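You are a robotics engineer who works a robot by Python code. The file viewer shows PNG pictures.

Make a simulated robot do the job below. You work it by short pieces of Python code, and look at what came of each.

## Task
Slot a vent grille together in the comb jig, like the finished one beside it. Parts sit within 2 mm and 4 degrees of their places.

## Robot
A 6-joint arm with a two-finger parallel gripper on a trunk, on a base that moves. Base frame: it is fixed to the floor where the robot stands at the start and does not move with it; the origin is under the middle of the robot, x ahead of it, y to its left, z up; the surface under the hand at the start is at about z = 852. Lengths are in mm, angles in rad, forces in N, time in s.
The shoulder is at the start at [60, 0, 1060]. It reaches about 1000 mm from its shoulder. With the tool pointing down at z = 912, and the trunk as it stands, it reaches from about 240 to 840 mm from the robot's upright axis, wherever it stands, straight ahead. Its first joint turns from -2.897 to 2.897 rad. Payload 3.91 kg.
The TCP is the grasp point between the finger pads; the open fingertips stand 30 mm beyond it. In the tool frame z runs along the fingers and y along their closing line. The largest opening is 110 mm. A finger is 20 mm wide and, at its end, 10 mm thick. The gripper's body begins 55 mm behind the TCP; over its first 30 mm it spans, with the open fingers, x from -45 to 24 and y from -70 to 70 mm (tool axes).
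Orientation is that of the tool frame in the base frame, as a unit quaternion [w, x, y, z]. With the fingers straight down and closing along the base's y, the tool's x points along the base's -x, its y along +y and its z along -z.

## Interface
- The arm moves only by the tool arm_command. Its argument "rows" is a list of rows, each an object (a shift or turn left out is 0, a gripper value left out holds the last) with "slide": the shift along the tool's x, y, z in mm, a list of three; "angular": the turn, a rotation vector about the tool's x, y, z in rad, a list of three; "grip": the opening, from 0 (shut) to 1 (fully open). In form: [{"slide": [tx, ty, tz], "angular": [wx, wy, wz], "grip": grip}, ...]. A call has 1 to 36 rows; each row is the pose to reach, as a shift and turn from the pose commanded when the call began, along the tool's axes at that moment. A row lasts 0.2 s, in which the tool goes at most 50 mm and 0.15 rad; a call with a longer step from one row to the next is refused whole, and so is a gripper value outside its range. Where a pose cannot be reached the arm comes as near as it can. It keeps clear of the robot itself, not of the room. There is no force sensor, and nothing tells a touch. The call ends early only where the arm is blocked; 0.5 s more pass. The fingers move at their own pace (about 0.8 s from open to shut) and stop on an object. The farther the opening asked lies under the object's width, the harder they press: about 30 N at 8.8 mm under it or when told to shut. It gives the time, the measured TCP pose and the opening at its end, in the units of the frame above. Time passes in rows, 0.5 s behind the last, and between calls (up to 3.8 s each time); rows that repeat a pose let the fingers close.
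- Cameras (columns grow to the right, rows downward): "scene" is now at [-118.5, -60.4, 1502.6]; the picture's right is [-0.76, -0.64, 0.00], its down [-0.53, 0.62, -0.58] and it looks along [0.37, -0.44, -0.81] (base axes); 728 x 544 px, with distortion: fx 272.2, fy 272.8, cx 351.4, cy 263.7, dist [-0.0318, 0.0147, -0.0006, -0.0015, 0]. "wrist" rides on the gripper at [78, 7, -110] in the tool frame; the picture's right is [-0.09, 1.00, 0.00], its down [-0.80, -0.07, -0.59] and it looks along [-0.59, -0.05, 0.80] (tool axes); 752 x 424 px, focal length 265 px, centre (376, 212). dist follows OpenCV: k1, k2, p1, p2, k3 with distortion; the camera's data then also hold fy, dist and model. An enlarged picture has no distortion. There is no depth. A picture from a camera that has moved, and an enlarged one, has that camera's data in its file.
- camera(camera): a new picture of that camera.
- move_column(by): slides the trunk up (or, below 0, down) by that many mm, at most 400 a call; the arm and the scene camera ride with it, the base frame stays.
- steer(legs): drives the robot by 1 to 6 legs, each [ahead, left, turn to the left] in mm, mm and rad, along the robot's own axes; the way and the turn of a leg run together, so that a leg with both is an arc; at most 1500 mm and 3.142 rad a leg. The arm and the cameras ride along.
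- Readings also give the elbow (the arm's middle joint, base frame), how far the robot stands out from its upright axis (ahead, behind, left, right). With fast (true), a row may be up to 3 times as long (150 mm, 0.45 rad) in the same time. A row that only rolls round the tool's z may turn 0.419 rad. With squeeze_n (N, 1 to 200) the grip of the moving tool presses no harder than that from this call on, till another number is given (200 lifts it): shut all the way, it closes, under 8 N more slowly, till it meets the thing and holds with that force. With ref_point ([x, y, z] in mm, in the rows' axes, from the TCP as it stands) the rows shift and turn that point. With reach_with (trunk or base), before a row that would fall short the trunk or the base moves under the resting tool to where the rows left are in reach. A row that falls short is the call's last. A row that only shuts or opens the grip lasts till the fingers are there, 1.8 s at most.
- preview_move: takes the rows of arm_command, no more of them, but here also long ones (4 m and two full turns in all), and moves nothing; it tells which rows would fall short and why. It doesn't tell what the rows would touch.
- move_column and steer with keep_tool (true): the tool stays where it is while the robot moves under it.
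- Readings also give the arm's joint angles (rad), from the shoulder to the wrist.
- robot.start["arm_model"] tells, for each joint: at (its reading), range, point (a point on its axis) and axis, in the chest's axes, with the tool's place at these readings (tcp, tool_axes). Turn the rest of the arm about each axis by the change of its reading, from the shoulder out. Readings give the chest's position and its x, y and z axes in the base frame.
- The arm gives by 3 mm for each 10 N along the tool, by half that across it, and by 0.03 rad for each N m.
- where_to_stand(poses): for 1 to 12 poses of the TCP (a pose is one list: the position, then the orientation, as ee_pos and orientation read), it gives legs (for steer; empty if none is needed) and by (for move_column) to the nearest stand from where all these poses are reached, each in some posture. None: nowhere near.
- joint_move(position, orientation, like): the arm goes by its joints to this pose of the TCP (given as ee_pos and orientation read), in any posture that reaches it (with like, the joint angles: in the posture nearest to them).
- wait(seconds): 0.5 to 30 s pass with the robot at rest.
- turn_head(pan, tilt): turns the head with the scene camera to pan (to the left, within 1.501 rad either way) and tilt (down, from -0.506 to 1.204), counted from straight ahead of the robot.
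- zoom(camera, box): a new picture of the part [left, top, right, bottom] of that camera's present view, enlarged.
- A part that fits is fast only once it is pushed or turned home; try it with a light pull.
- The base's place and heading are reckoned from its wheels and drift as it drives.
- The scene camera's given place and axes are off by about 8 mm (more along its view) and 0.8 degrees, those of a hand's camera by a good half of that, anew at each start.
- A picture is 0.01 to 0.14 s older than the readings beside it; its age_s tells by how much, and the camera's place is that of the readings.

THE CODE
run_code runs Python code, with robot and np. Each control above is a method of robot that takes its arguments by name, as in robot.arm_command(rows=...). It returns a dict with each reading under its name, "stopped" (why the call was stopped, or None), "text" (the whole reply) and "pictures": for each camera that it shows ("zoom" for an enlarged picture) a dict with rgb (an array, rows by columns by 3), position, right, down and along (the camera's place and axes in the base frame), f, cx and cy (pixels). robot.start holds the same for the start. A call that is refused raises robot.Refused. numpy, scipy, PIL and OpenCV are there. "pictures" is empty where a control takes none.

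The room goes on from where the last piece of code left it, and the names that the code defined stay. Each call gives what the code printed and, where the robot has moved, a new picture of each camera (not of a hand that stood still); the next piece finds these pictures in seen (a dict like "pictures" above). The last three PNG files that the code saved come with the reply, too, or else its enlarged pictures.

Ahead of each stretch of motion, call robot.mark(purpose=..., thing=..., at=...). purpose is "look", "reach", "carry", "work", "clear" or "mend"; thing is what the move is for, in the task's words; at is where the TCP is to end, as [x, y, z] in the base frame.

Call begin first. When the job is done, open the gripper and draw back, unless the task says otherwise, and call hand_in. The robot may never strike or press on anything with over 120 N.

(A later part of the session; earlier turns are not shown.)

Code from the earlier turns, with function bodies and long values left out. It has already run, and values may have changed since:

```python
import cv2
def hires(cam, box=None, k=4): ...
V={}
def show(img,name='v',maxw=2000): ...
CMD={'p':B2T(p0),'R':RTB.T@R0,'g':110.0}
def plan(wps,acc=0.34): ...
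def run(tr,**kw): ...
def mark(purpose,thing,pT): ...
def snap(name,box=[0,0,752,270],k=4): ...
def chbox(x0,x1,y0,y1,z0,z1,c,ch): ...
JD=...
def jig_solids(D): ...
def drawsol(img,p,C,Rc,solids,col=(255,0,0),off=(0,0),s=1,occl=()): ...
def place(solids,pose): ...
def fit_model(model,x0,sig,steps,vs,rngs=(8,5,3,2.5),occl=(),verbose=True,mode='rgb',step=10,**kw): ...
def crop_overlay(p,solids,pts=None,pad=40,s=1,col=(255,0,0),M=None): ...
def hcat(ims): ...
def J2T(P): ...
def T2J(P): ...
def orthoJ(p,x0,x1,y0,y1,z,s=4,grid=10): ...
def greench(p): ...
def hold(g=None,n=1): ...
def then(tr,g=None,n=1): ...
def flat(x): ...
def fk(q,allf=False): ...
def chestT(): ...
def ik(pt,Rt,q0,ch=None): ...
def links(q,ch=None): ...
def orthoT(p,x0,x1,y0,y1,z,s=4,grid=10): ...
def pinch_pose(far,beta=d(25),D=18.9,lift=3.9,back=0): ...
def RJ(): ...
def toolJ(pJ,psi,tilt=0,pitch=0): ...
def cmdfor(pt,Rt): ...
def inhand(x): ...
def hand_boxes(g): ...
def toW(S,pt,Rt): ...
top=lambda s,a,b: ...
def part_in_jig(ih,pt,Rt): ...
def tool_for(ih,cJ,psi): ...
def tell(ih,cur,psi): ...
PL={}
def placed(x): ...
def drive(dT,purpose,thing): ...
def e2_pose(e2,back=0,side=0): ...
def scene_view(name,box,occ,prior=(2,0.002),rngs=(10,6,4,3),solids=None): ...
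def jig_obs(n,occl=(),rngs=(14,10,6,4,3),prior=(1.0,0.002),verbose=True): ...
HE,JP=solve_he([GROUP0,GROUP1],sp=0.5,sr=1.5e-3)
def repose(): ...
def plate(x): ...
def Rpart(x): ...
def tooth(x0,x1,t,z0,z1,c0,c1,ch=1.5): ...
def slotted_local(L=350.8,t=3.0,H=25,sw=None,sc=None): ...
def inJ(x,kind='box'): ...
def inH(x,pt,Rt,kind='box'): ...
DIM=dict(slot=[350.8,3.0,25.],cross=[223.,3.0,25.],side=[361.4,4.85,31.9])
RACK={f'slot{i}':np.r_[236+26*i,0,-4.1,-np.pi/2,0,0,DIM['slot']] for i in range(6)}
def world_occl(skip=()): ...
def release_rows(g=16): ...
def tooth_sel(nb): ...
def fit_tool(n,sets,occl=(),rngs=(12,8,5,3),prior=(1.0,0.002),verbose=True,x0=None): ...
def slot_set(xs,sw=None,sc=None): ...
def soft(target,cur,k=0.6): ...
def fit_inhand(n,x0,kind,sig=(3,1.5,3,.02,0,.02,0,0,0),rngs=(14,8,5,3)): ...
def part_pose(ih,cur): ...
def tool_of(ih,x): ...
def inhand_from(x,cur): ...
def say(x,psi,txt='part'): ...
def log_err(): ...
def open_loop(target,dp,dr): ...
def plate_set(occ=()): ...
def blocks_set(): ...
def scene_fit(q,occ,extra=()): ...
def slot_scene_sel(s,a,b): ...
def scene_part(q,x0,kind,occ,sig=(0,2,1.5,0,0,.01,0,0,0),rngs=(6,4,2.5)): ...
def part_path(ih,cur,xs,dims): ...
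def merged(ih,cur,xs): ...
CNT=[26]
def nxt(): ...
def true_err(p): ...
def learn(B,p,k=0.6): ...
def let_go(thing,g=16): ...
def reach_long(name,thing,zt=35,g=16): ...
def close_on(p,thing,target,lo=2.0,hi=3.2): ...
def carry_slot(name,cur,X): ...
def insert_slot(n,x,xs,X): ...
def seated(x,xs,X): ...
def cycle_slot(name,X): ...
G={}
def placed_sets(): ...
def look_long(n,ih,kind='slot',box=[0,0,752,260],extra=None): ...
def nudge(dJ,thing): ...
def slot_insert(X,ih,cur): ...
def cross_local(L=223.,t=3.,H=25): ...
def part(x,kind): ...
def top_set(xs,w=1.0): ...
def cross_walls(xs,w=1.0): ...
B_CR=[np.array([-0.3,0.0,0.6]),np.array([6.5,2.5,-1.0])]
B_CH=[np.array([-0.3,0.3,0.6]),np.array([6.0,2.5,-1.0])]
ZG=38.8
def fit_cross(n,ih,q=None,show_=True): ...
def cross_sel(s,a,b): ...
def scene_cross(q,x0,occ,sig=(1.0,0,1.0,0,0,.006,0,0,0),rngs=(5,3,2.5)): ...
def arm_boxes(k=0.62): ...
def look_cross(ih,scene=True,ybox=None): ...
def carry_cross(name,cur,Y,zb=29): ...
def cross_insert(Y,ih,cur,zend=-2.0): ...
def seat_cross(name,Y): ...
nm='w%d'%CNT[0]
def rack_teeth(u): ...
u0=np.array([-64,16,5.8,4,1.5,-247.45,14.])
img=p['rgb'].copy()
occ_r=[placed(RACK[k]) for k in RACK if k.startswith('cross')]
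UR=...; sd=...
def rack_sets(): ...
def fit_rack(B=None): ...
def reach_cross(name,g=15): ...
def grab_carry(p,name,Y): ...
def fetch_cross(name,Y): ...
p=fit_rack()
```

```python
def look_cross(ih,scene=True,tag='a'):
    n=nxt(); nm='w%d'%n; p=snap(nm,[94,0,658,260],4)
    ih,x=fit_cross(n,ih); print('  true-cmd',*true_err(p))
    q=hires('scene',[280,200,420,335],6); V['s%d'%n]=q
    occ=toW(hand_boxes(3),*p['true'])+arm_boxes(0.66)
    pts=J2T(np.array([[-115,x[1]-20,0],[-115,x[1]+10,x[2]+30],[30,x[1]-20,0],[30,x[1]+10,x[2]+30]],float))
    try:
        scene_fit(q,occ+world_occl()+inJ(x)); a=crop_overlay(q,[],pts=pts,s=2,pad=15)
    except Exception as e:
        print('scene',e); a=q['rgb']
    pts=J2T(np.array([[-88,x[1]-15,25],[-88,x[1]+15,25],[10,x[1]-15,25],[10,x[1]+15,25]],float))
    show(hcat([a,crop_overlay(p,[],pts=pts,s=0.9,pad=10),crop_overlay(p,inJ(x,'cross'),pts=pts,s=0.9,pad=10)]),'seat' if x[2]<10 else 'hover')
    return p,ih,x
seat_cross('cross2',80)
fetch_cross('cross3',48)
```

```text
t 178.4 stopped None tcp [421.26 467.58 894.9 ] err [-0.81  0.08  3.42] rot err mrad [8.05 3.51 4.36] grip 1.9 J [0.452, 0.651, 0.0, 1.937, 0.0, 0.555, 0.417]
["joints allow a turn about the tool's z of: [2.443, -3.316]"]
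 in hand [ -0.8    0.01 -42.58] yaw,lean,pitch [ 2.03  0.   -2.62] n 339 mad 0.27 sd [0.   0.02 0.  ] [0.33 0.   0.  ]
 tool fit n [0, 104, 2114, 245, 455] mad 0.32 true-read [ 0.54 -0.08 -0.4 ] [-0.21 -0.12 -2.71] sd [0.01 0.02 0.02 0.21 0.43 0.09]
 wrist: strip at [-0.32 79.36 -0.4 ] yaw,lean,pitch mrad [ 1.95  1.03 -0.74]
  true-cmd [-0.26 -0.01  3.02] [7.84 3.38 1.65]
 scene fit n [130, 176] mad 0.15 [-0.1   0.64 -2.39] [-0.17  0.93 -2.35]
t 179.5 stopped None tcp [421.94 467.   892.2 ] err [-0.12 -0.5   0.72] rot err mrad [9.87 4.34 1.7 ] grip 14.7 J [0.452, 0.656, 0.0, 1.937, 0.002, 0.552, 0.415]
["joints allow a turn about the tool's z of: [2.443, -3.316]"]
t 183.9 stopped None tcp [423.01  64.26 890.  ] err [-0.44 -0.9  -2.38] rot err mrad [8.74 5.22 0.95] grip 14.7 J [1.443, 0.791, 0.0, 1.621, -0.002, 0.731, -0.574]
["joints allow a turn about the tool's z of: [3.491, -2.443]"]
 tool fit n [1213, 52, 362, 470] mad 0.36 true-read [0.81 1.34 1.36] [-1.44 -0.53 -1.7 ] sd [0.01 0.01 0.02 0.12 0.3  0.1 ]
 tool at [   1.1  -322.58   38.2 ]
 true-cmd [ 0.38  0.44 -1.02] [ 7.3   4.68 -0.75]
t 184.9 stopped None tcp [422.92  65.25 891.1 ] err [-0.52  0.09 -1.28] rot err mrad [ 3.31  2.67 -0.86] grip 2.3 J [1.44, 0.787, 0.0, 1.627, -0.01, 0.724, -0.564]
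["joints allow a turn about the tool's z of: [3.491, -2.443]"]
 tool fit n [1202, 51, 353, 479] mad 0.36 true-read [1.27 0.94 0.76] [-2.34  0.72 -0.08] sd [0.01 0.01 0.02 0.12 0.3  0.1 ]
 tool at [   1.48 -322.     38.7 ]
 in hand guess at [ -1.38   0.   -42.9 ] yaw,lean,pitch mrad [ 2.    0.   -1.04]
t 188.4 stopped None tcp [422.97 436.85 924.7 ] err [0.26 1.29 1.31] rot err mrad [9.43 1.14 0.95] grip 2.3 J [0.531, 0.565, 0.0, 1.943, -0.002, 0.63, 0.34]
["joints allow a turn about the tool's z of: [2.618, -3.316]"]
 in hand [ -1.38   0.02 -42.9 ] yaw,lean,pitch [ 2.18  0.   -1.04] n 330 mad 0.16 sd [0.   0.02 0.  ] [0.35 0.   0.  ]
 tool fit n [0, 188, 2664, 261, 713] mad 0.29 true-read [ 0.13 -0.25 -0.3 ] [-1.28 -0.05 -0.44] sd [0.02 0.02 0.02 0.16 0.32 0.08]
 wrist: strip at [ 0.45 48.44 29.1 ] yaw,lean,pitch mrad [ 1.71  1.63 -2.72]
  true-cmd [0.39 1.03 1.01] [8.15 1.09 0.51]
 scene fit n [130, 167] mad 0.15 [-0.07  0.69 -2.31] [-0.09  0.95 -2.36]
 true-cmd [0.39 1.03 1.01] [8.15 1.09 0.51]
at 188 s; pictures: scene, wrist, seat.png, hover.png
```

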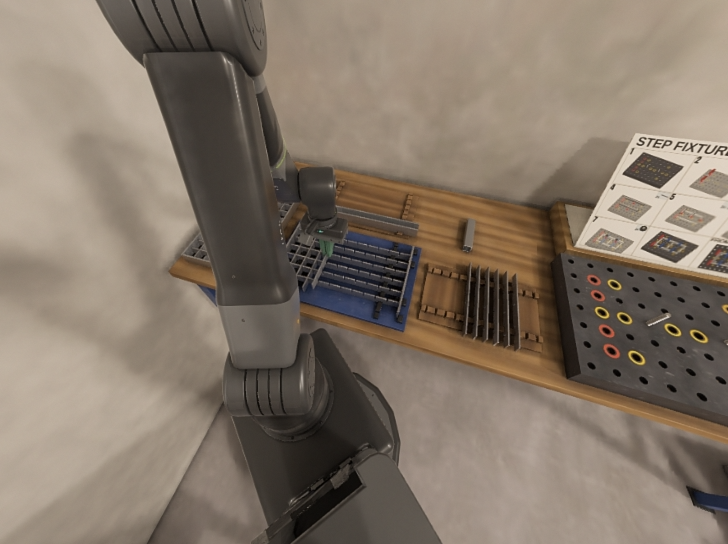

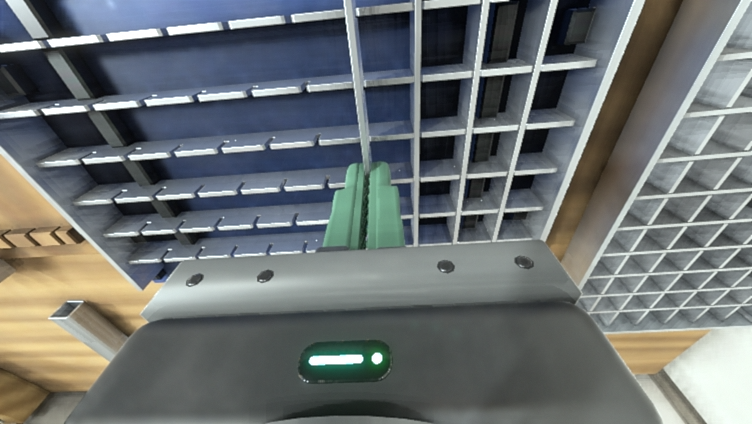

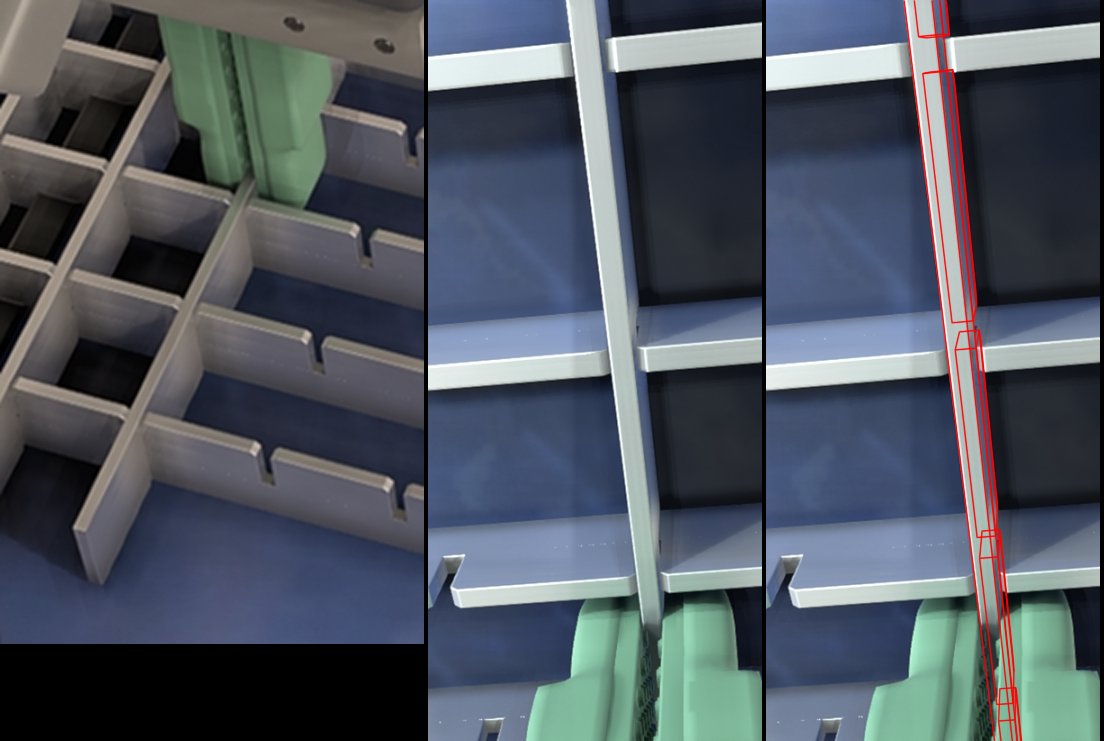

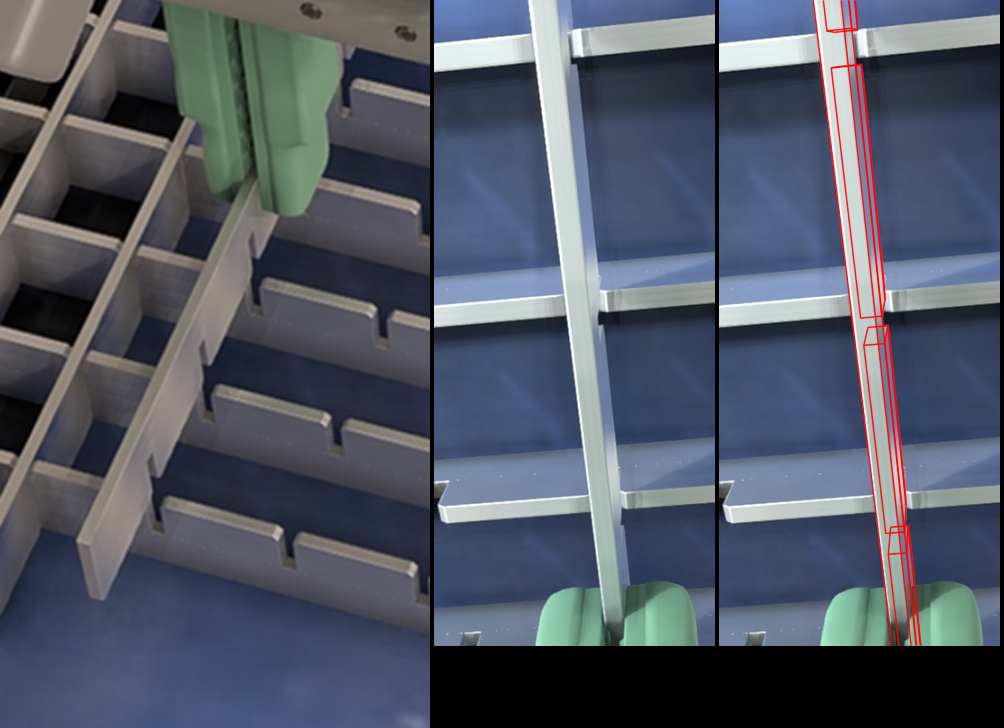

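```python
AIM=np.array([0.2,0.4])
def cross_insert(Y,ih,cur,zend=-2.0):
    x=part_pose(ih,cur); a=x[3:6]*0.35; t=np.array([0,Y])+AIM
    c=t+np.clip((x[:2]-t)*0.3,-0.2,0.2)
    return part_path(ih,cur,[([*c,25,*a],4.5,1.5),([*c,15,*a],7,2),([*c,10,*a],4.5,1),([*c,zend,*a],5,0)],DIM['cross'])
seat_cross('cross3',48)
fetch_cross('cross4',16)
```

```text
t 190.2 stopped None tcp [422.39 436.16 895.1 ] err [-0.23  0.65  2.82] rot err mrad [7.84 0.35 2.06] grip 2.3 J [0.531, 0.642, 0.0, 1.953, -0.002, 0.545, 0.34]
["joints allow a turn about the tool's z of: [2.618, -3.316]"]
 in hand [ -1.38   0.03 -42.9 ] yaw,lean,pitch [ 2.08  0.   -1.04] n 337 mad 0.30 sd [0.   0.02 0.  ] [0.35 0.   0.  ]
 tool fit n [0, 152, 2346, 157, 482] mad 0.29 true-read [ 0.61 -0.06  0.07] [2.77 3.75 1.1 ] sd [0.01 0.02 0.02 0.17 0.35 0.08]
 wrist: strip at [ 0.14 48.08 -0.11] yaw,lean,pitch mrad [3.17 3.05 2.03]
  true-cmd [0.39 0.59 2.89] [10.61  4.1   3.15]
 scene fit n [130, 166] mad 0.15 [-0.15  0.76 -2.41] [-0.05  0.97 -2.44]
t 191.4 stopped None tcp [422.19 436.86 892.7 ] err [-0.43  1.34  0.42] rot err mrad [7.   2.16 2.89] grip 14.8 J [0.531, 0.648, 0.0, 1.955, -0.003, 0.539, 0.34]
["joints allow a turn about the tool's z of: [2.618, -3.316]"]
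t 195.7 stopped None tcp [421.88  41.03 891.7 ] err [-1.22  0.82 -0.97] rot err mrad [ 8.22  3.2  -0.6 ] grip 14.8 J [1.484, 0.808, 0.0, 1.574, -0.002, 0.756, -0.613]
["joints allow a turn about the tool's z of: [3.491, -2.269]"]
 tool fit n [1169, 0, 454, 424] mad 0.37 true-read [1.8  1.2  0.43] [-2.49  0.72 -0.47] sd [0.02 0.01 0.03 0.18 0.33 0.1 ]
 tool at [   0.88 -345.96   38.92]
 true-cmd [ 0.59  2.02 -0.54] [ 5.74  3.92 -1.07]
t 196.8 stopped None tcp [420.44  40.41 890.8 ] err [-1.96  1.4  -1.87] rot err mrad [11.85  4.9  -1.44] grip 1.9 J [1.487, 0.81, 0.0, 1.573, 0.0, 0.759, -0.618]
["joints allow a turn about the tool's z of: [3.491, -2.269]"]
 tool fit n [1152, 0, 461, 395] mad 0.34 true-read [1.91 0.37 1.26] [-3.55  0.19  0.28] sd [0.02 0.01 0.03 0.17 0.32 0.1 ]
 tool at [  -0.46 -347.4    38.85]
 in hand guess at [  0.6    0.   -43.05] yaw,lean,pitch mrad [ 2.    0.   -2.06]
t 200.8 stopped None tcp [420.82 403.24 925.4 ] err [ 0.06 -0.18  1.84] rot err mrad [10.86  2.02  1.38] grip 1.9 J [0.616, 0.559, 0.0, 1.958, 0.002, 0.627, 0.251]
["joints allow a turn about the tool's z of: [2.618, -3.142]"]
 in hand [  0.6    0.04 -43.05] yaw,lean,pitch [ 2.42  0.   -2.06] n 330 mad 0.19 sd [0.   0.02 0.  ] [0.35 0.   0.  ]
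 tool fit n [0, 216, 2915, 215, 699] mad 0.30 true-read [-0.23  0.44 -0.95] [-0.48  1.41  0.66] sd [0.01 0.02 0.02 0.16 0.3  0.07]
 wrist: strip at [-0.38 15.62 28.94] yaw,lean,pitch mrad [3.06 3.43 0.35]
  true-cmd [-0.17  0.26  0.89] [10.39  3.43  2.04]
 scene fit n [130, 156] mad 0.16 [-0.1   0.74 -2.36] [-0.08  0.98 -2.39]
 true-cmd [-0.17  0.26  0.89] [10.39  3.43  2.04]
at 201 s; pictures: scene, wrist, seat.png, hover.png
```

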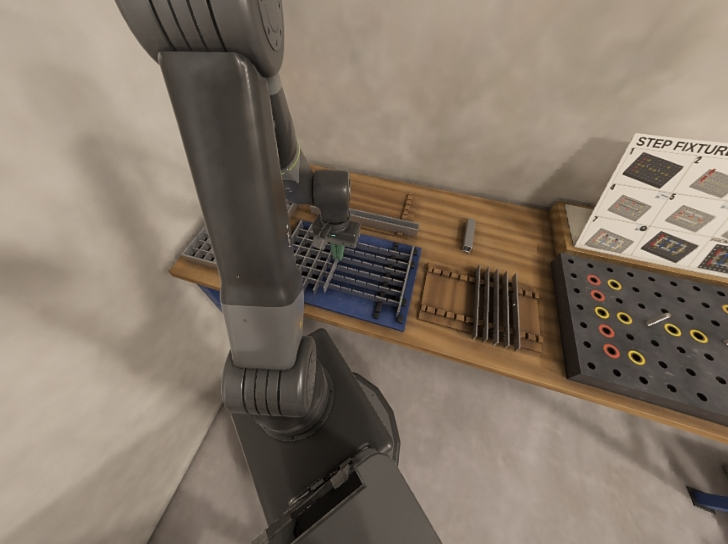

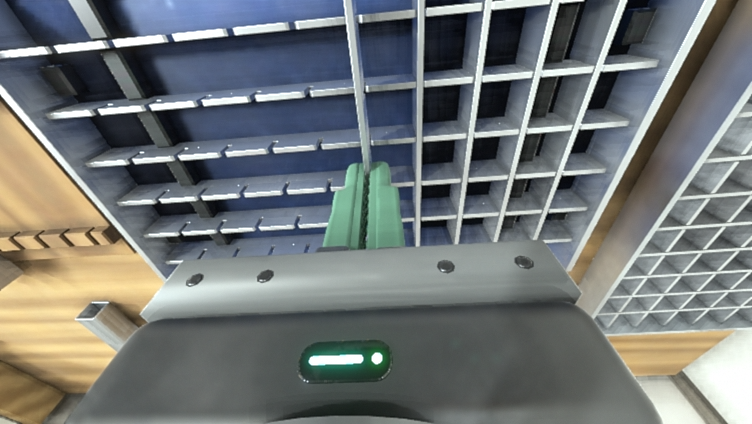

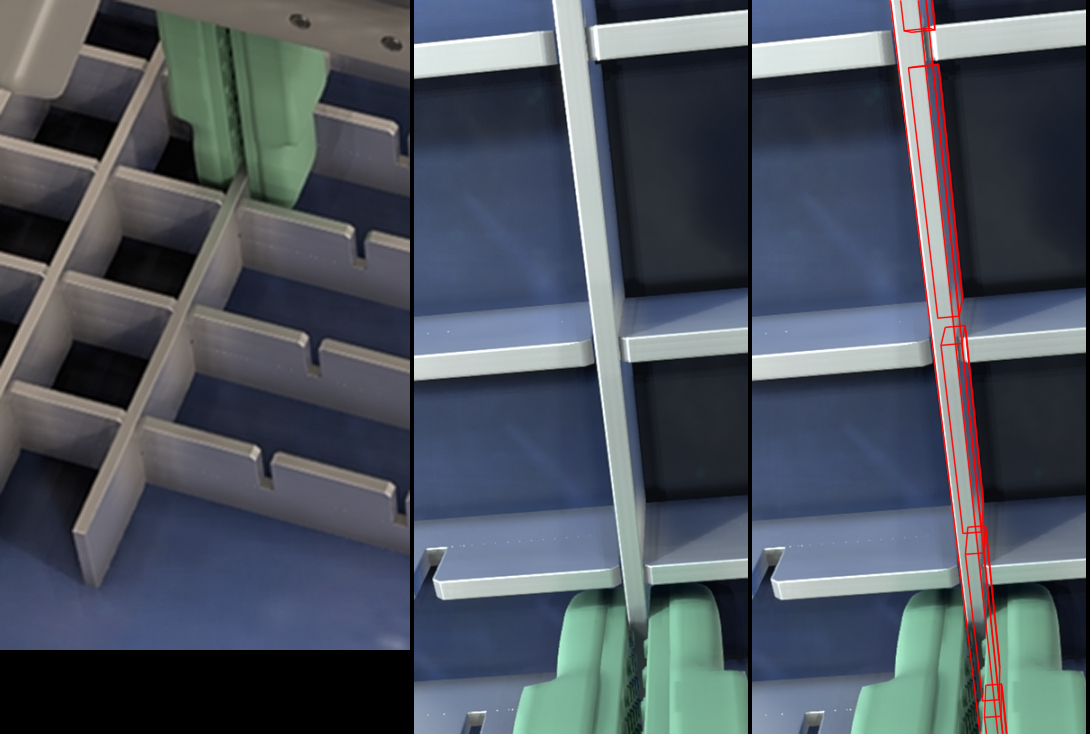

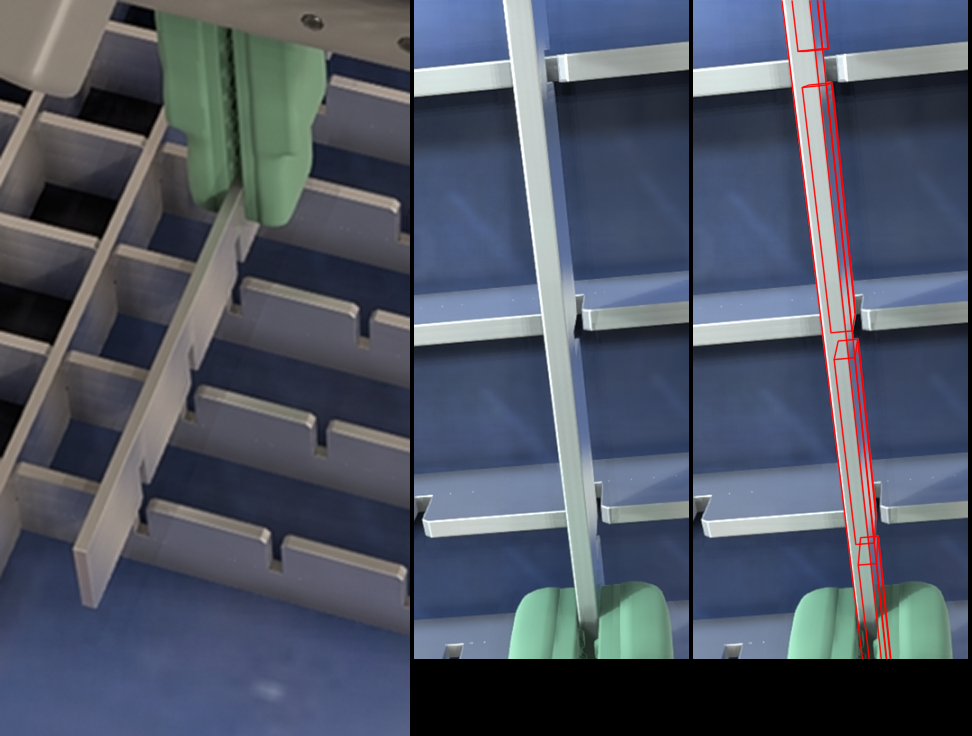

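```python
seat_cross('cross4',16)
fetch_cross('cross5',-16)
```

```text
t 202.4 stopped None tcp [419.8  403.44 894.7 ] err [-1.35 -0.6   2.08] rot err mrad [4.15 2.51 4.2 ] grip 1.9 J [0.609, 0.635, 0.0, 1.974, -0.016, 0.532, 0.274]
["joints allow a turn about the tool's z of: [2.618, -3.142]"]
 in hand [  0.6    0.01 -43.05] yaw,lean,pitch [ 1.6   0.   -2.06] n 339 mad 0.33 sd [0.   0.02 0.  ] [0.35 0.   0.  ]
 tool fit n [0, 125, 2591, 63, 579] mad 0.32 true-read [0.92 0.83 0.49] [-0.36 -0.24 -0.89] sd [0.01 0.02 0.01 0.16 0.31 0.08]
 wrist: strip at [-0.18 15.86 -0.32] yaw,lean,pitch mrad [ 1.53 -5.41 -1.  ]
  true-cmd [-0.43  0.23  2.57] [3.79 2.27 3.31]
 scene fit n [130, 156] mad 0.16 [ 0.    0.68 -2.3 ] [-0.16  0.86 -2.36]
t 203.4 stopped None tcp [420.01 404.31 893.4 ] err [-1.15  0.27  0.78] rot err mrad [4.15 2.51 4.2 ] grip 15.0 J [0.611, 0.639, 0.0, 1.974, -0.012, 0.529, 0.269]
["joints allow a turn about the tool's z of: [2.618, -3.142]"]
t 207.3 stopped None tcp [421.8   15.47 890.6 ] err [-1.04  0.86 -2.08] rot err mrad [ 7.26  5.27 -0.51] grip 15.0 J [1.529, 0.836, 0.0, 1.515, 0.0, 0.789, -0.66]
["joints allow a turn about the tool's z of: [3.665, -2.269]"]
 tool fit n [1053, 0, 487, 319] mad 0.28 true-read [ 0.97 -0.56  0.81] [-0.62 -1.93 -1.  ] sd [0.01 0.01 0.03 0.17 0.34 0.09]
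 tool at [  -0.13 -373.27   38.15]
 true-cmd [-0.07  0.3  -1.26] [ 6.64  3.33 -1.5 ]
t 208.5 stopped None tcp [421.76  15.89 890.8 ] err [-1.07  1.28 -1.88] rot err mrad [ 9.92  4.3  -0.5 ] grip 1.9 J [1.529, 0.836, 0.0, 1.515, 0.002, 0.791, -0.66]
["joints allow a turn about the tool's z of: [3.665, -2.269]"]
 tool fit n [999, 0, 475, 309] mad 0.34 true-read [ 1.   -0.53  0.79] [-1.42 -0.42 -1.39] sd [0.02 0.01 0.03 0.18 0.35 0.1 ]
 tool at [  -0.14 -372.82   38.32]
 in hand guess at [  0.21   0.   -42.52] yaw,lean,pitch mrad [ 2.    0.   -0.61]
t 212.2 stopped None tcp [420.72 372.08 923.9 ] err [-0.62  0.43  0.78] rot err mrad [6.5  5.51 0.28] grip 1.9 J [0.7, 0.56, 0.0, 1.962, -0.007, 0.621, 0.175]
["joints allow a turn about the tool's z of: [2.793, -3.142]"]
 in hand [  0.21   0.03 -42.52] yaw,lean,pitch [ 2.17  0.   -0.61] n 330 mad 0.17 sd [0.   0.02 0.  ] [0.35 0.   0.  ]
 tool fit n [0, 175, 2941, 211, 886] mad 0.30 true-read [ 0.6   0.04 -0.24] [-0.01 -1.01  1.09] sd [0.01 0.02 0.01 0.14 0.27 0.07]
 wrist: strip at [ -0.13 -16.16  28.61] yaw,lean,pitch mrad [ 1.42 -1.43  1.35]
  true-cmd [-0.03  0.46  0.54] [6.49 4.5  1.38]
 scene fit n [131, 146] mad 0.18 [-0.08  0.79 -2.44] [-0.02  0.86 -2.25]
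 true-cmd [-0.03  0.46  0.54] [6.49 4.5  1.38]
at 212 s; pictures: scene, wrist, seat.png, hover.png
```

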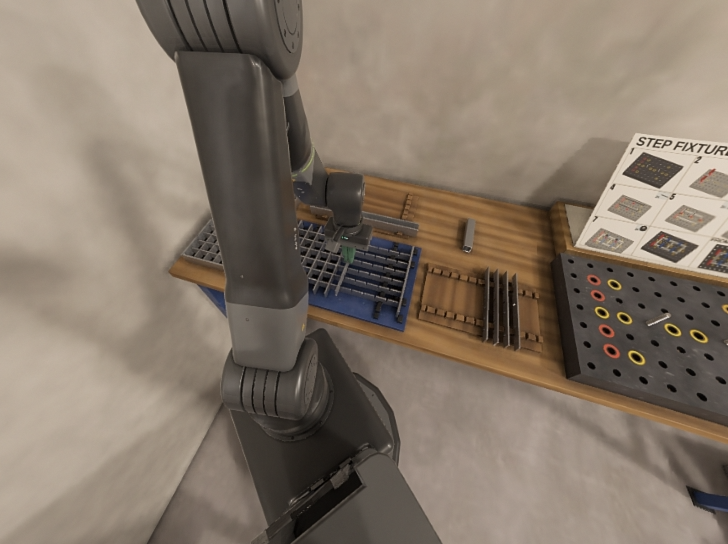

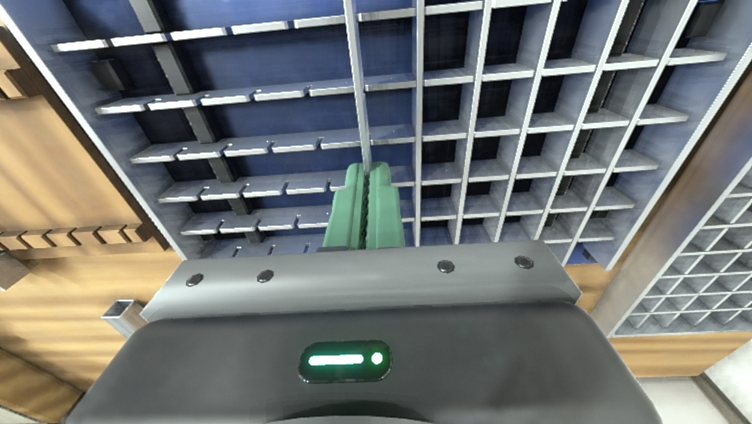

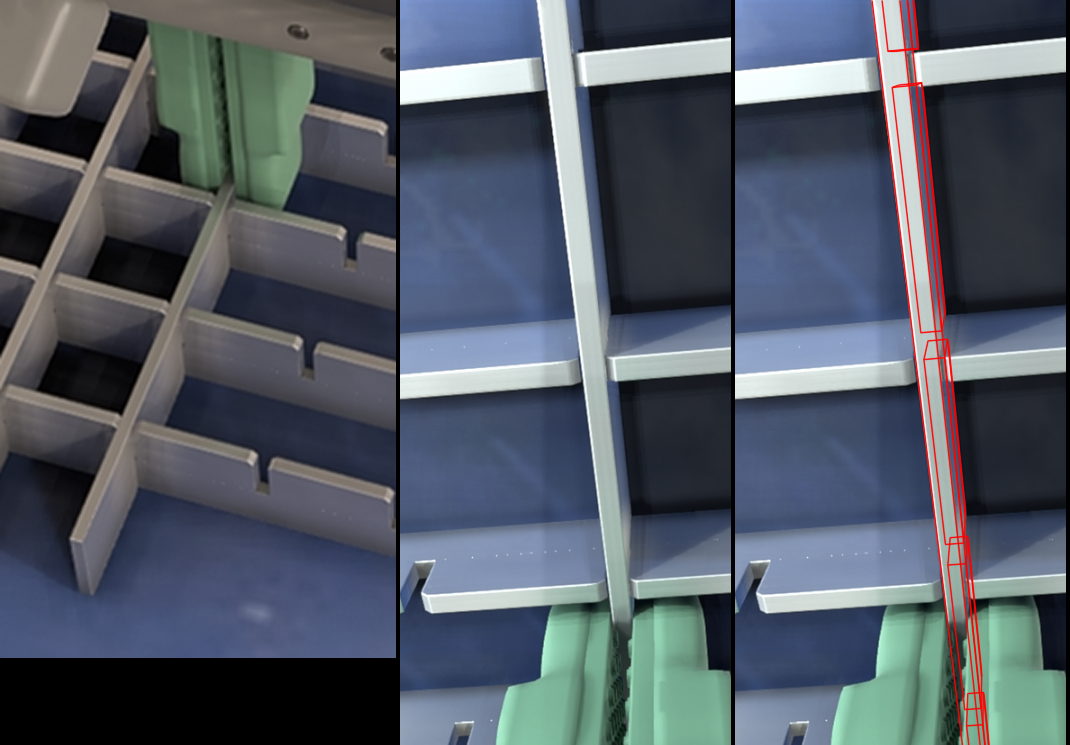

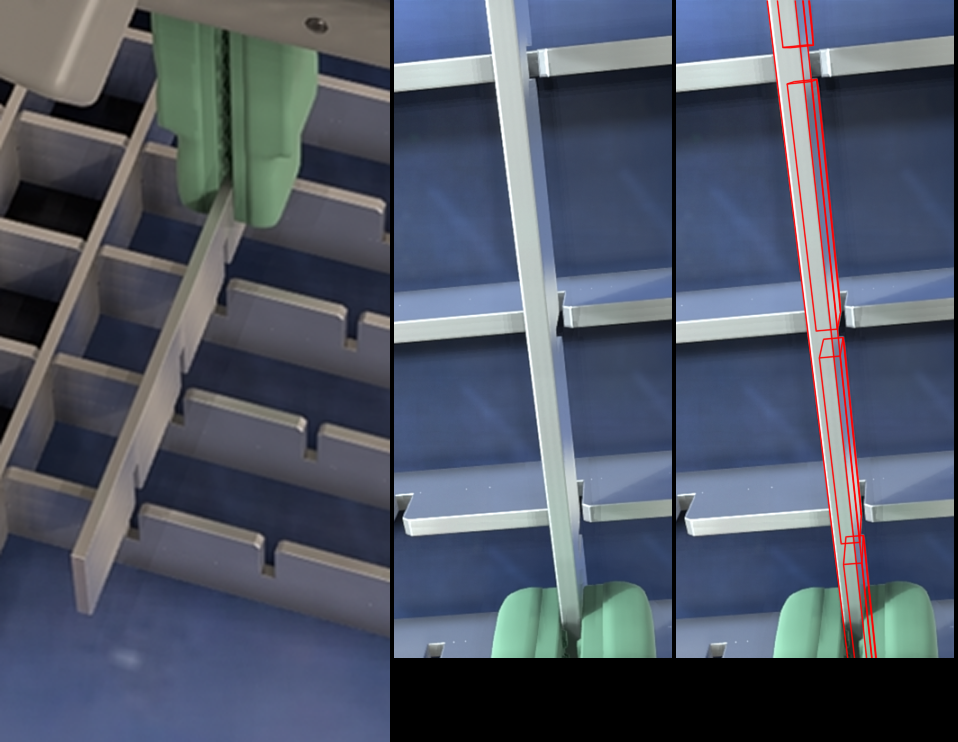

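```python
seat_cross('cross5',-16)
fetch_cross('cross6',-48)
```

```text
t 214.0 stopped None tcp [420.9  372.45 894.7 ] err [-0.64  0.51  2.19] rot err mrad [4.6  3.72 1.22] grip 1.9 J [0.7, 0.637, 0.0, 1.972, -0.007, 0.532, 0.176]
["joints allow a turn about the tool's z of: [2.793, -3.142]"]
 in hand [  0.21   0.04 -42.52] yaw,lean,pitch [ 1.39  0.   -0.61] n 338 mad 0.24 sd [0.   0.02 0.  ] [0.35 0.   0.  ]
 tool fit n [0, 57, 2549, 31, 738] mad 0.29 true-read [ 0.81 -0.21  0.28] [-0.86  2.66 -0.22] sd [0.01 0.02 0.02 0.15 0.37 0.07]
 wrist: strip at [  0.21 -16.04  -0.07] yaw,lean,pitch mrad [-0.66 -3.25  2.37]
  true-cmd [0.17 0.3  2.47] [3.74 6.38 1.  ]
 scene fit n [130, 144] mad 0.17 [-0.03  0.82 -2.45] [ 0.    0.83 -2.3 ]
t 214.8 stopped None tcp [420.72 372.08 892.3 ] err [-0.82  0.14 -0.21] rot err mrad [5.57 6.38 1.21] grip 14.7 J [0.702, 0.641, 0.0, 1.972, -0.005, 0.527, 0.173]
["joints allow a turn about the tool's z of: [2.793, -3.142]"]
t 219.0 stopped None tcp [422.75 -11.34 890.4 ] err [-0.23 -1.28 -2.59] rot err mrad [ 4.77  6.24 -3.22] grip 14.7 J [1.564, 0.86, 0.0, 1.456, -0.003, 0.822, -0.693]
["joints allow a turn about the tool's z of: [3.665, -2.269]"]
 tool fit n [827, 0, 451, 206] mad 0.26 true-read [0.78 1.68 1.4 ] [-0.05 -1.82  1.08] sd [0.02 0.01 0.03 0.21 0.45 0.11]
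 tool at [   0.54 -397.85   38.48]
 true-cmd [ 0.55  0.39 -1.19] [ 4.72  4.42 -2.14]
t 220.2 stopped None tcp [422.3  -9.4 890.8] err [-0.68  0.66 -2.19] rot err mrad [10.09  4.32 -1.39] grip 2.0 J [1.564, 0.86, 0.0, 1.456, -0.002, 0.824, -0.693]
["joints allow a turn about the tool's z of: [3.665, -2.269]"]
 tool fit n [738, 0, 426, 201] mad 0.26 true-read [1.09 0.44 1.24] [-3.16  0.31 -0.92] sd [0.02 0.01 0.03 0.25 0.45 0.11]
 tool at [   0.39 -397.14   38.73]
 in hand guess at [ -0.29   0.   -42.93] yaw,lean,pitch mrad [ 2.    0.   -1.34]
t 224.1 stopped None tcp [421.47 339.42 924.1 ] err [-0.56 -0.28  0.35] rot err mrad [11.41  3.23  2.47] grip 2.0 J [0.792, 0.564, 0.0, 1.951, 0.0, 0.628, 0.079]
["joints allow a turn about the tool's z of: [2.793, -2.967]"]
 in hand [ -0.29   0.03 -42.93] yaw,lean,pitch [ 2.14  0.   -1.34] n 329 mad 0.15 sd [0.   0.02 0.  ] [0.35 0.   0.  ]
 tool fit n [0, 56, 2724, 168, 1004] mad 0.28 true-read [ 0.71  0.64 -0.26] [-3.94 -0.03 -2.16] sd [0.02 0.02 0.02 0.18 0.35 0.08]
 wrist: strip at [  0.14 -48.15  28.32] yaw,lean,pitch mrad [-0.05 -0.04 -0.33]
  true-cmd [0.15 0.36 0.09] [7.48 3.19 0.3 ]
 scene fit n [130, 138] mad 0.17 [ 0.05  0.84 -2.58] [ 0.14  0.78 -2.15]
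 true-cmd [0.15 0.36 0.09] [7.48 3.19 0.3 ]
at 224 s; pictures: scene, wrist, seat.png, hover.png
```

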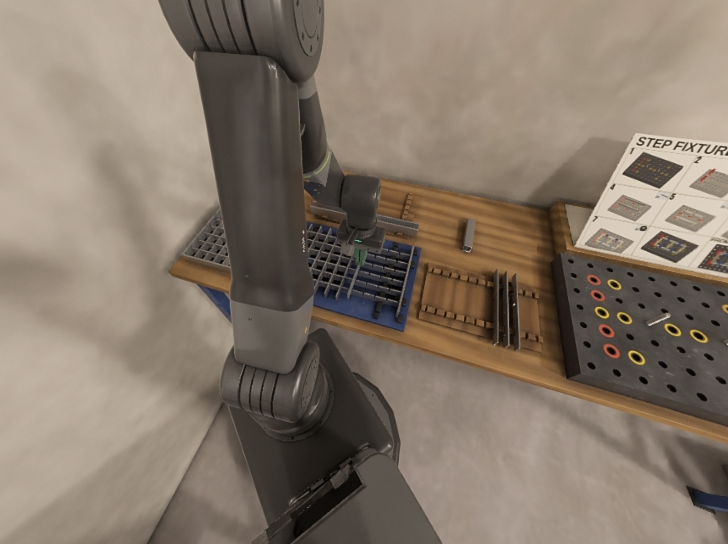

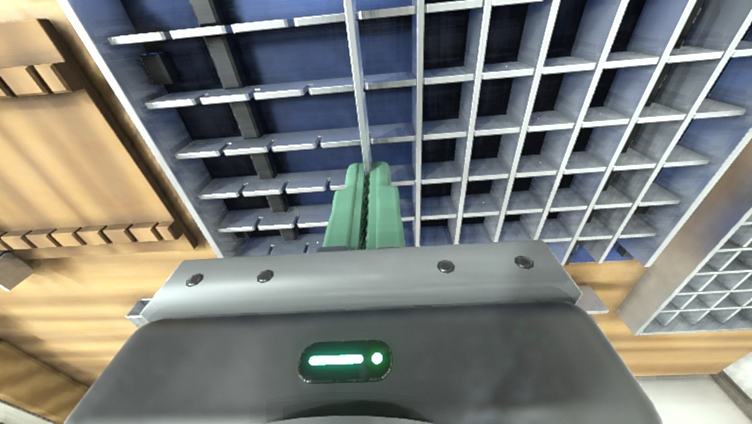

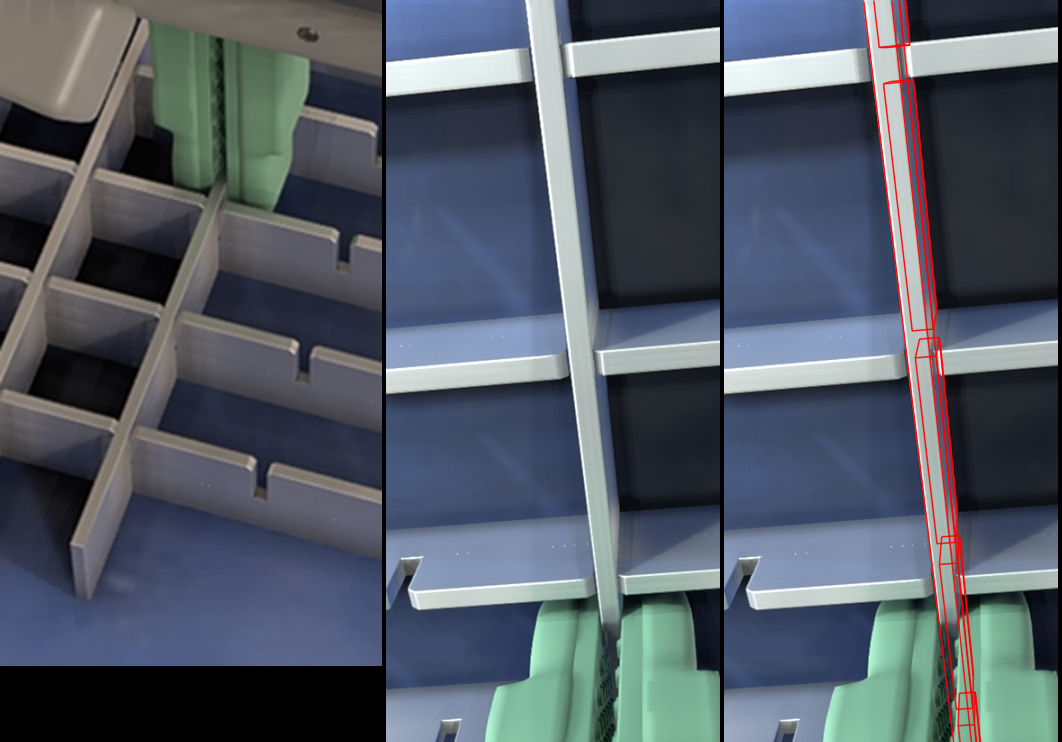

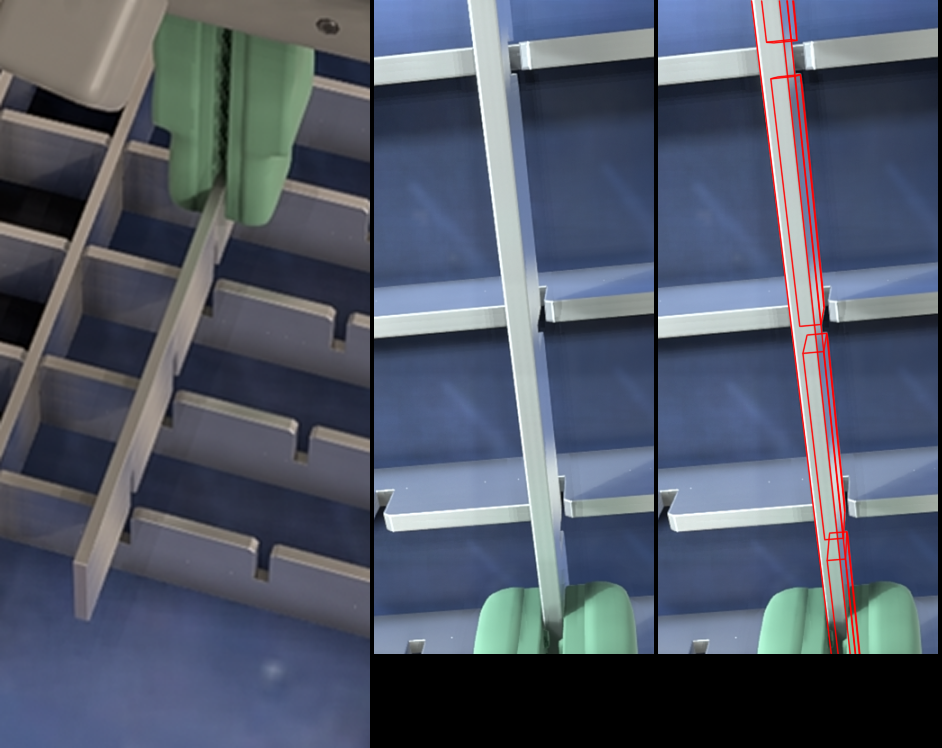

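```python
seat_cross('cross6',-48)
fetch_cross('cross7',-80)
```

```text
t 225.7 stopped None tcp [419.49 339.25 895.9 ] err [-2.58 -0.77  2.47] rot err mrad [11.39  3.02  2.44] grip 2.0 J [0.792, 0.637, 0.0, 1.967, 0.0, 0.539, 0.077]
["joints allow a turn about the tool's z of: [2.793, -2.967]"]
 in hand [ -0.29   0.04 -42.93] yaw,lean,pitch [ 1.5   0.   -1.34] n 340 mad 0.29 sd [0.   0.02 0.  ] [0.33 0.   0.  ]
 tool fit n [0, 48, 1207, 133, 795] mad 0.23 true-read [-0.56  0.57 -0.72] [-2.33  2.72 -0.43] sd [0.01 0.02 0.02 0.21 0.47 0.1 ]
 wrist: strip at [ -3.22 -48.24  -0.34] yaw,lean,pitch mrad [1.05 1.58 2.41]
  true-cmd [-3.14 -0.2   1.75] [9.06 5.74 1.99]
 scene fit n [130, 132] mad 0.18 [-0.    0.75 -2.59] [-0.02  0.74 -2.19]
Traceback (most recent call last):
  File "code98", line 1, in <module>
    seat_cross('cross6',-48)
    ~~~~~~~~~~^^^^^^^^^^^^^^
  File "code90", line 18, in seat_cross
    assert -1.2<x[2]<0.5 and abs(x[0])<1 and abs(x[1]-Y)<1.1
           ^^^^^^^^^^^^^^^^^^^^^^^^^^^^^^^^^^^^^^^^^^^^^^^^^
AssertionError
at 226 s; pictures: scene, wrist, seat.png
```

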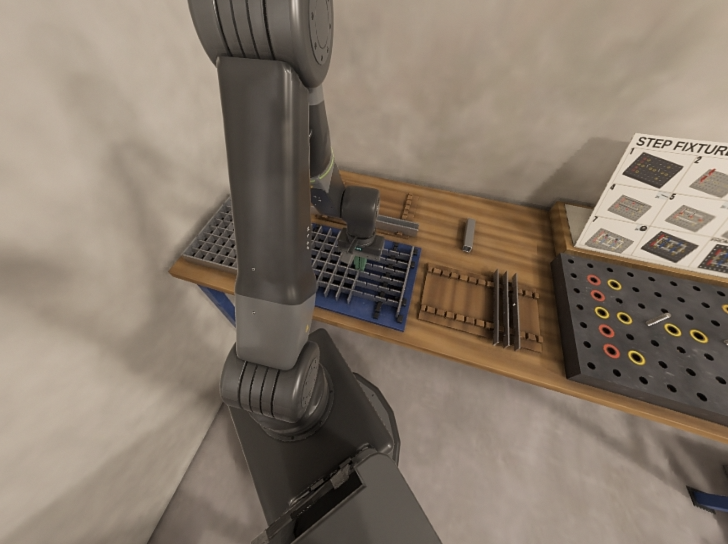

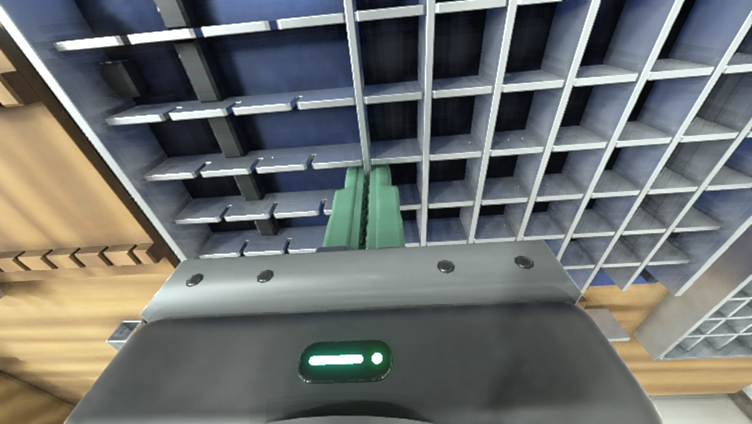

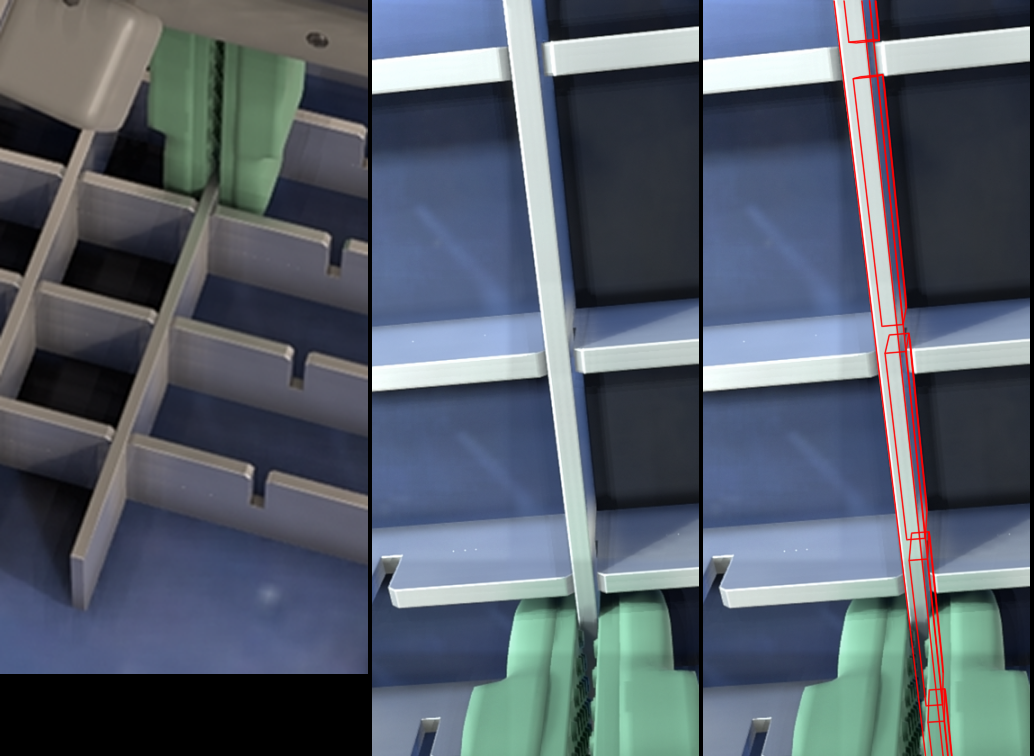

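```python
def multi_fit(nm,sets,occl,bias,axes=((1,0,0),),prior=(1.5,0.002)):
    p=V[nm]; base=(p['cmd'][0]+bias-p['tcp'][0])*np.array([0.7,0.7,0.0]); best=None
    for d in [np.zeros(3)]+[s*1.5*np.array(a) for a in axes for s in (-1,1)]:
        Ms=fit_tool(nm,sets,occl=occl,prior=prior,x0=np.r_[base+d,0,0,0],verbose=False); sc=sum(len(M) for M in Ms)
        if best is None or sc>best[0]: best=(sc,p['dx'].copy())
    return fit_tool(nm,sets,occl=occl,prior=prior,x0=best[1],rngs=(4,3))
def jig_sets():
    pl=[placed(v) for v in PL.values()]; cr=[v for k,v in PL.items() if k.startswith('cross')]
    ends=[v for k,v in PL.items() if k.startswith(('end','side'))]
    sl=slot_set([v for k,v in PL.items() if k.startswith('slot')]); sl.update(w=0.6,occ=[placed(x) for x in cr+ends])
    return [plate_set(pl+place(jig_solids(JD),JP)),dict(blocks_set(),occ=pl),sl,top_set(ends,0.4),dict(top_set(cr,0.4),occ=[placed(x) for x in ends])]
def fit_cross(n,ih):
    nm='w%d'%n; p=V[nm]
    ih,M,pp=fit_inhand(nm,ih,'box',sig=(0,1.5,0,.02,0,0,0,0,0),rngs=(8,5,3))
    hp=inH(ih,*p['tcp']); sides=[placed(RACK[k]) for k in RACK if k.startswith('side')]
    multi_fit(nm,jig_sets(),hp+sides,B_CH[0])
    x=part_pose(ih,p['true']); say(x,0,'wrist: strip')
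    return ih,x
ih,x=fit_cross(CNT[0],G['ih'])
assert -1.2<x[2]<0.5 and abs(x[0])<1 and abs(x[1]+48)<1.1
PL['cross6']=np.r_[x[0],x[1],0,0,0,0,DIM['cross']]
fetch_cross('cross7',-80)
```

```text
in hand [ -0.29   0.04 -42.93] yaw,lean,pitch [ 1.5   0.   -1.34] n 340 mad 0.29 sd [0.   0.02 0.  ] [0.33 0.   0.  ]
 tool fit n [0, 23, 2425, 47, 833] mad 0.33 true-read [ 2.47  0.52 -0.5 ] [-3.11  3.87 -0.34] sd [0.01 0.02 0.02 0.2  0.38 0.09]
 wrist: strip at [ -0.24 -48.34  -0.12] yaw,lean,pitch mrad [1.14 0.8  3.56]
t 226.5 stopped None tcp [420.77 340.93 893.6 ] err [-1.31  0.9   0.17] rot err mrad [ 2.45  3.24 -1.2 ] grip 15.1 J [0.785, 0.641, 0.0, 1.972, -0.016, 0.529, 0.098]
["joints allow a turn about the tool's z of: [2.793, -2.967]"]
t 230.6 stopped None tcp [422.3  -34.24 890.  ] err [-0.56  0.66 -3.17] rot err mrad [ 4.24  2.1  -0.77] grip 15.1 J [1.599, 0.888, 0.0, 1.395, -0.003, 0.853, -0.728]
["joints allow a turn about the tool's z of: [3.665, -2.269]"]
 tool fit n [607, 0, 407, 120] mad 0.23 true-read [ 1.26 -0.11  1.67] [-1.66  0.35 -1.52] sd [0.02 0.01 0.04 0.3  0.65 0.13]
 tool at [   0.48 -422.53   38.3 ]
 true-cmd [ 0.71  0.55 -1.5 ] [ 2.58  2.45 -2.29]
t 232.6 stopped None tcp [421.43 -34.81 891.6 ] err [-1.43  0.09 -1.57] rot err mrad [ 7.86  3.79 -1.61] grip 2.4 J [1.6, 0.887, 0.0, 1.393, -0.002, 0.859, -0.73]
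["joints allow a turn about the tool's z of: [3.665, -2.269]"]
 tool fit n [583, 0, 385, 105] mad 0.23 true-read [1.91 0.69 0.96] [-3.68  0.07 -0.85] sd [0.02 0.02 0.04 0.32 0.65 0.14]
 tool at [   0.25 -422.3    39.19]
 in hand guess at [ -0.19   0.   -43.39] yaw,lean,pitch mrad [ 2.    0.   -0.26]
t 235.9 stopped None tcp [420.93 308.51 924.4 ] err [-1.02  0.72 -0.16] rot err mrad [6.92 4.33 2.4 ] grip 1.9 J [0.88, 0.569, 0.0, 1.939, -0.003, 0.634, -0.007]
["joints allow a turn about the tool's z of: [2.967, -2.967]"]
 in hand [ -0.19  -0.08 -43.39] yaw,lean,pitch [ 1.85  0.   -0.26] n 330 mad 0.19 sd [0.   0.02 0.  ] [0.35 0.   0.  ]
 tool fit n [0, 34, 2448, 3, 1092] mad 0.28 true-read [ 1.69 -0.16  0.3 ] [-0.69  2.57 -0.24] sd [0.02 0.02 0.02 0.21 0.36 0.09]
 wrist: strip at [  0.45 -80.04  28.65] yaw,lean,pitch mrad [ 1.6  -1.26  3.46]
  true-cmd [0.67 0.56 0.15] [6.23 6.9  2.16]
 scene fit n [121, 132] mad 0.16 [ 0.09  0.73 -2.74] [-0.01  0.56 -2.29]
 true-cmd [0.67 0.56 0.15] [6.23 6.9  2.16]
at 236 s; pictures: scene, wrist, hover.png
```

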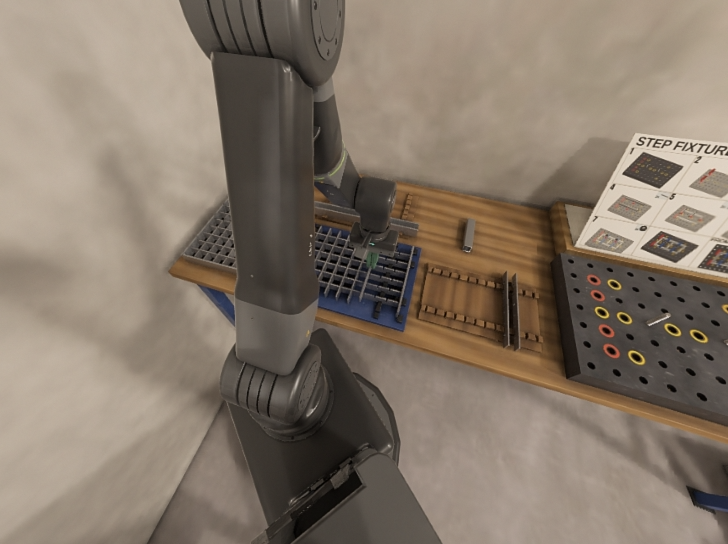

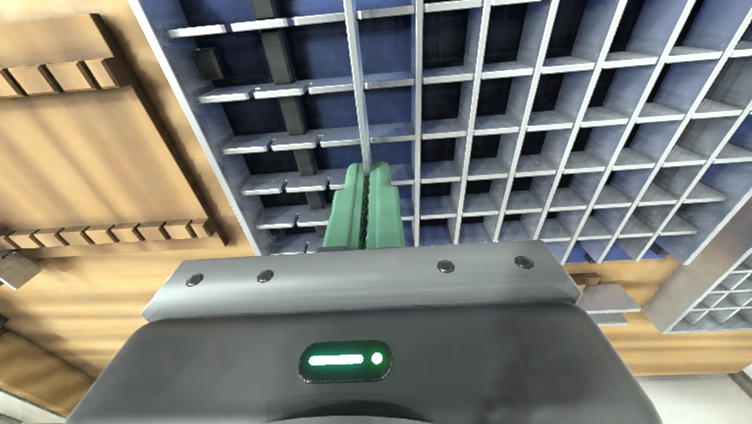

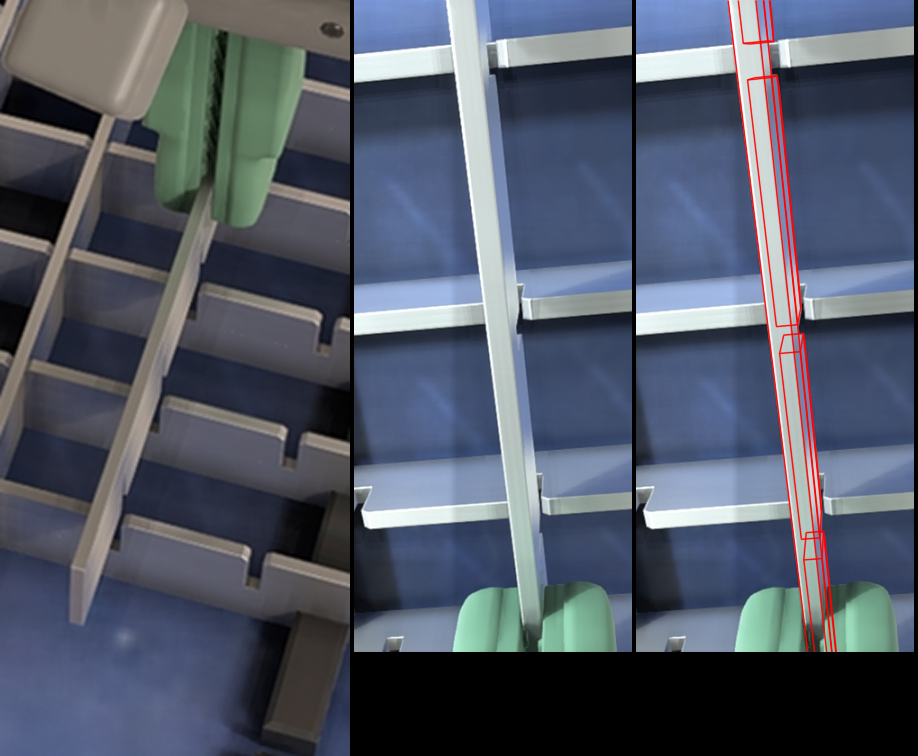

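```python
p=G['p']
img=p['rgb'].copy(); drawsol(img,p,*p['pose'],place(jig_solids(JD),JP),(255,0,0)); drawsol(img,p,*p['pose'],[placed(PL['endR'])],(255,255,0))
show(cv2.resize(img[:800,100:1200],None,fx=1.7,fy=1.7,interpolation=cv2.INTER_CUBIC),'a')
show(cv2.resize(p['rgb'][:800,100:1200],None,fx=1.7,fy=1.7,interpolation=cv2.INTER_CUBIC),'b')
```

```text
at 236 s; pictures: a.png, b.png
```

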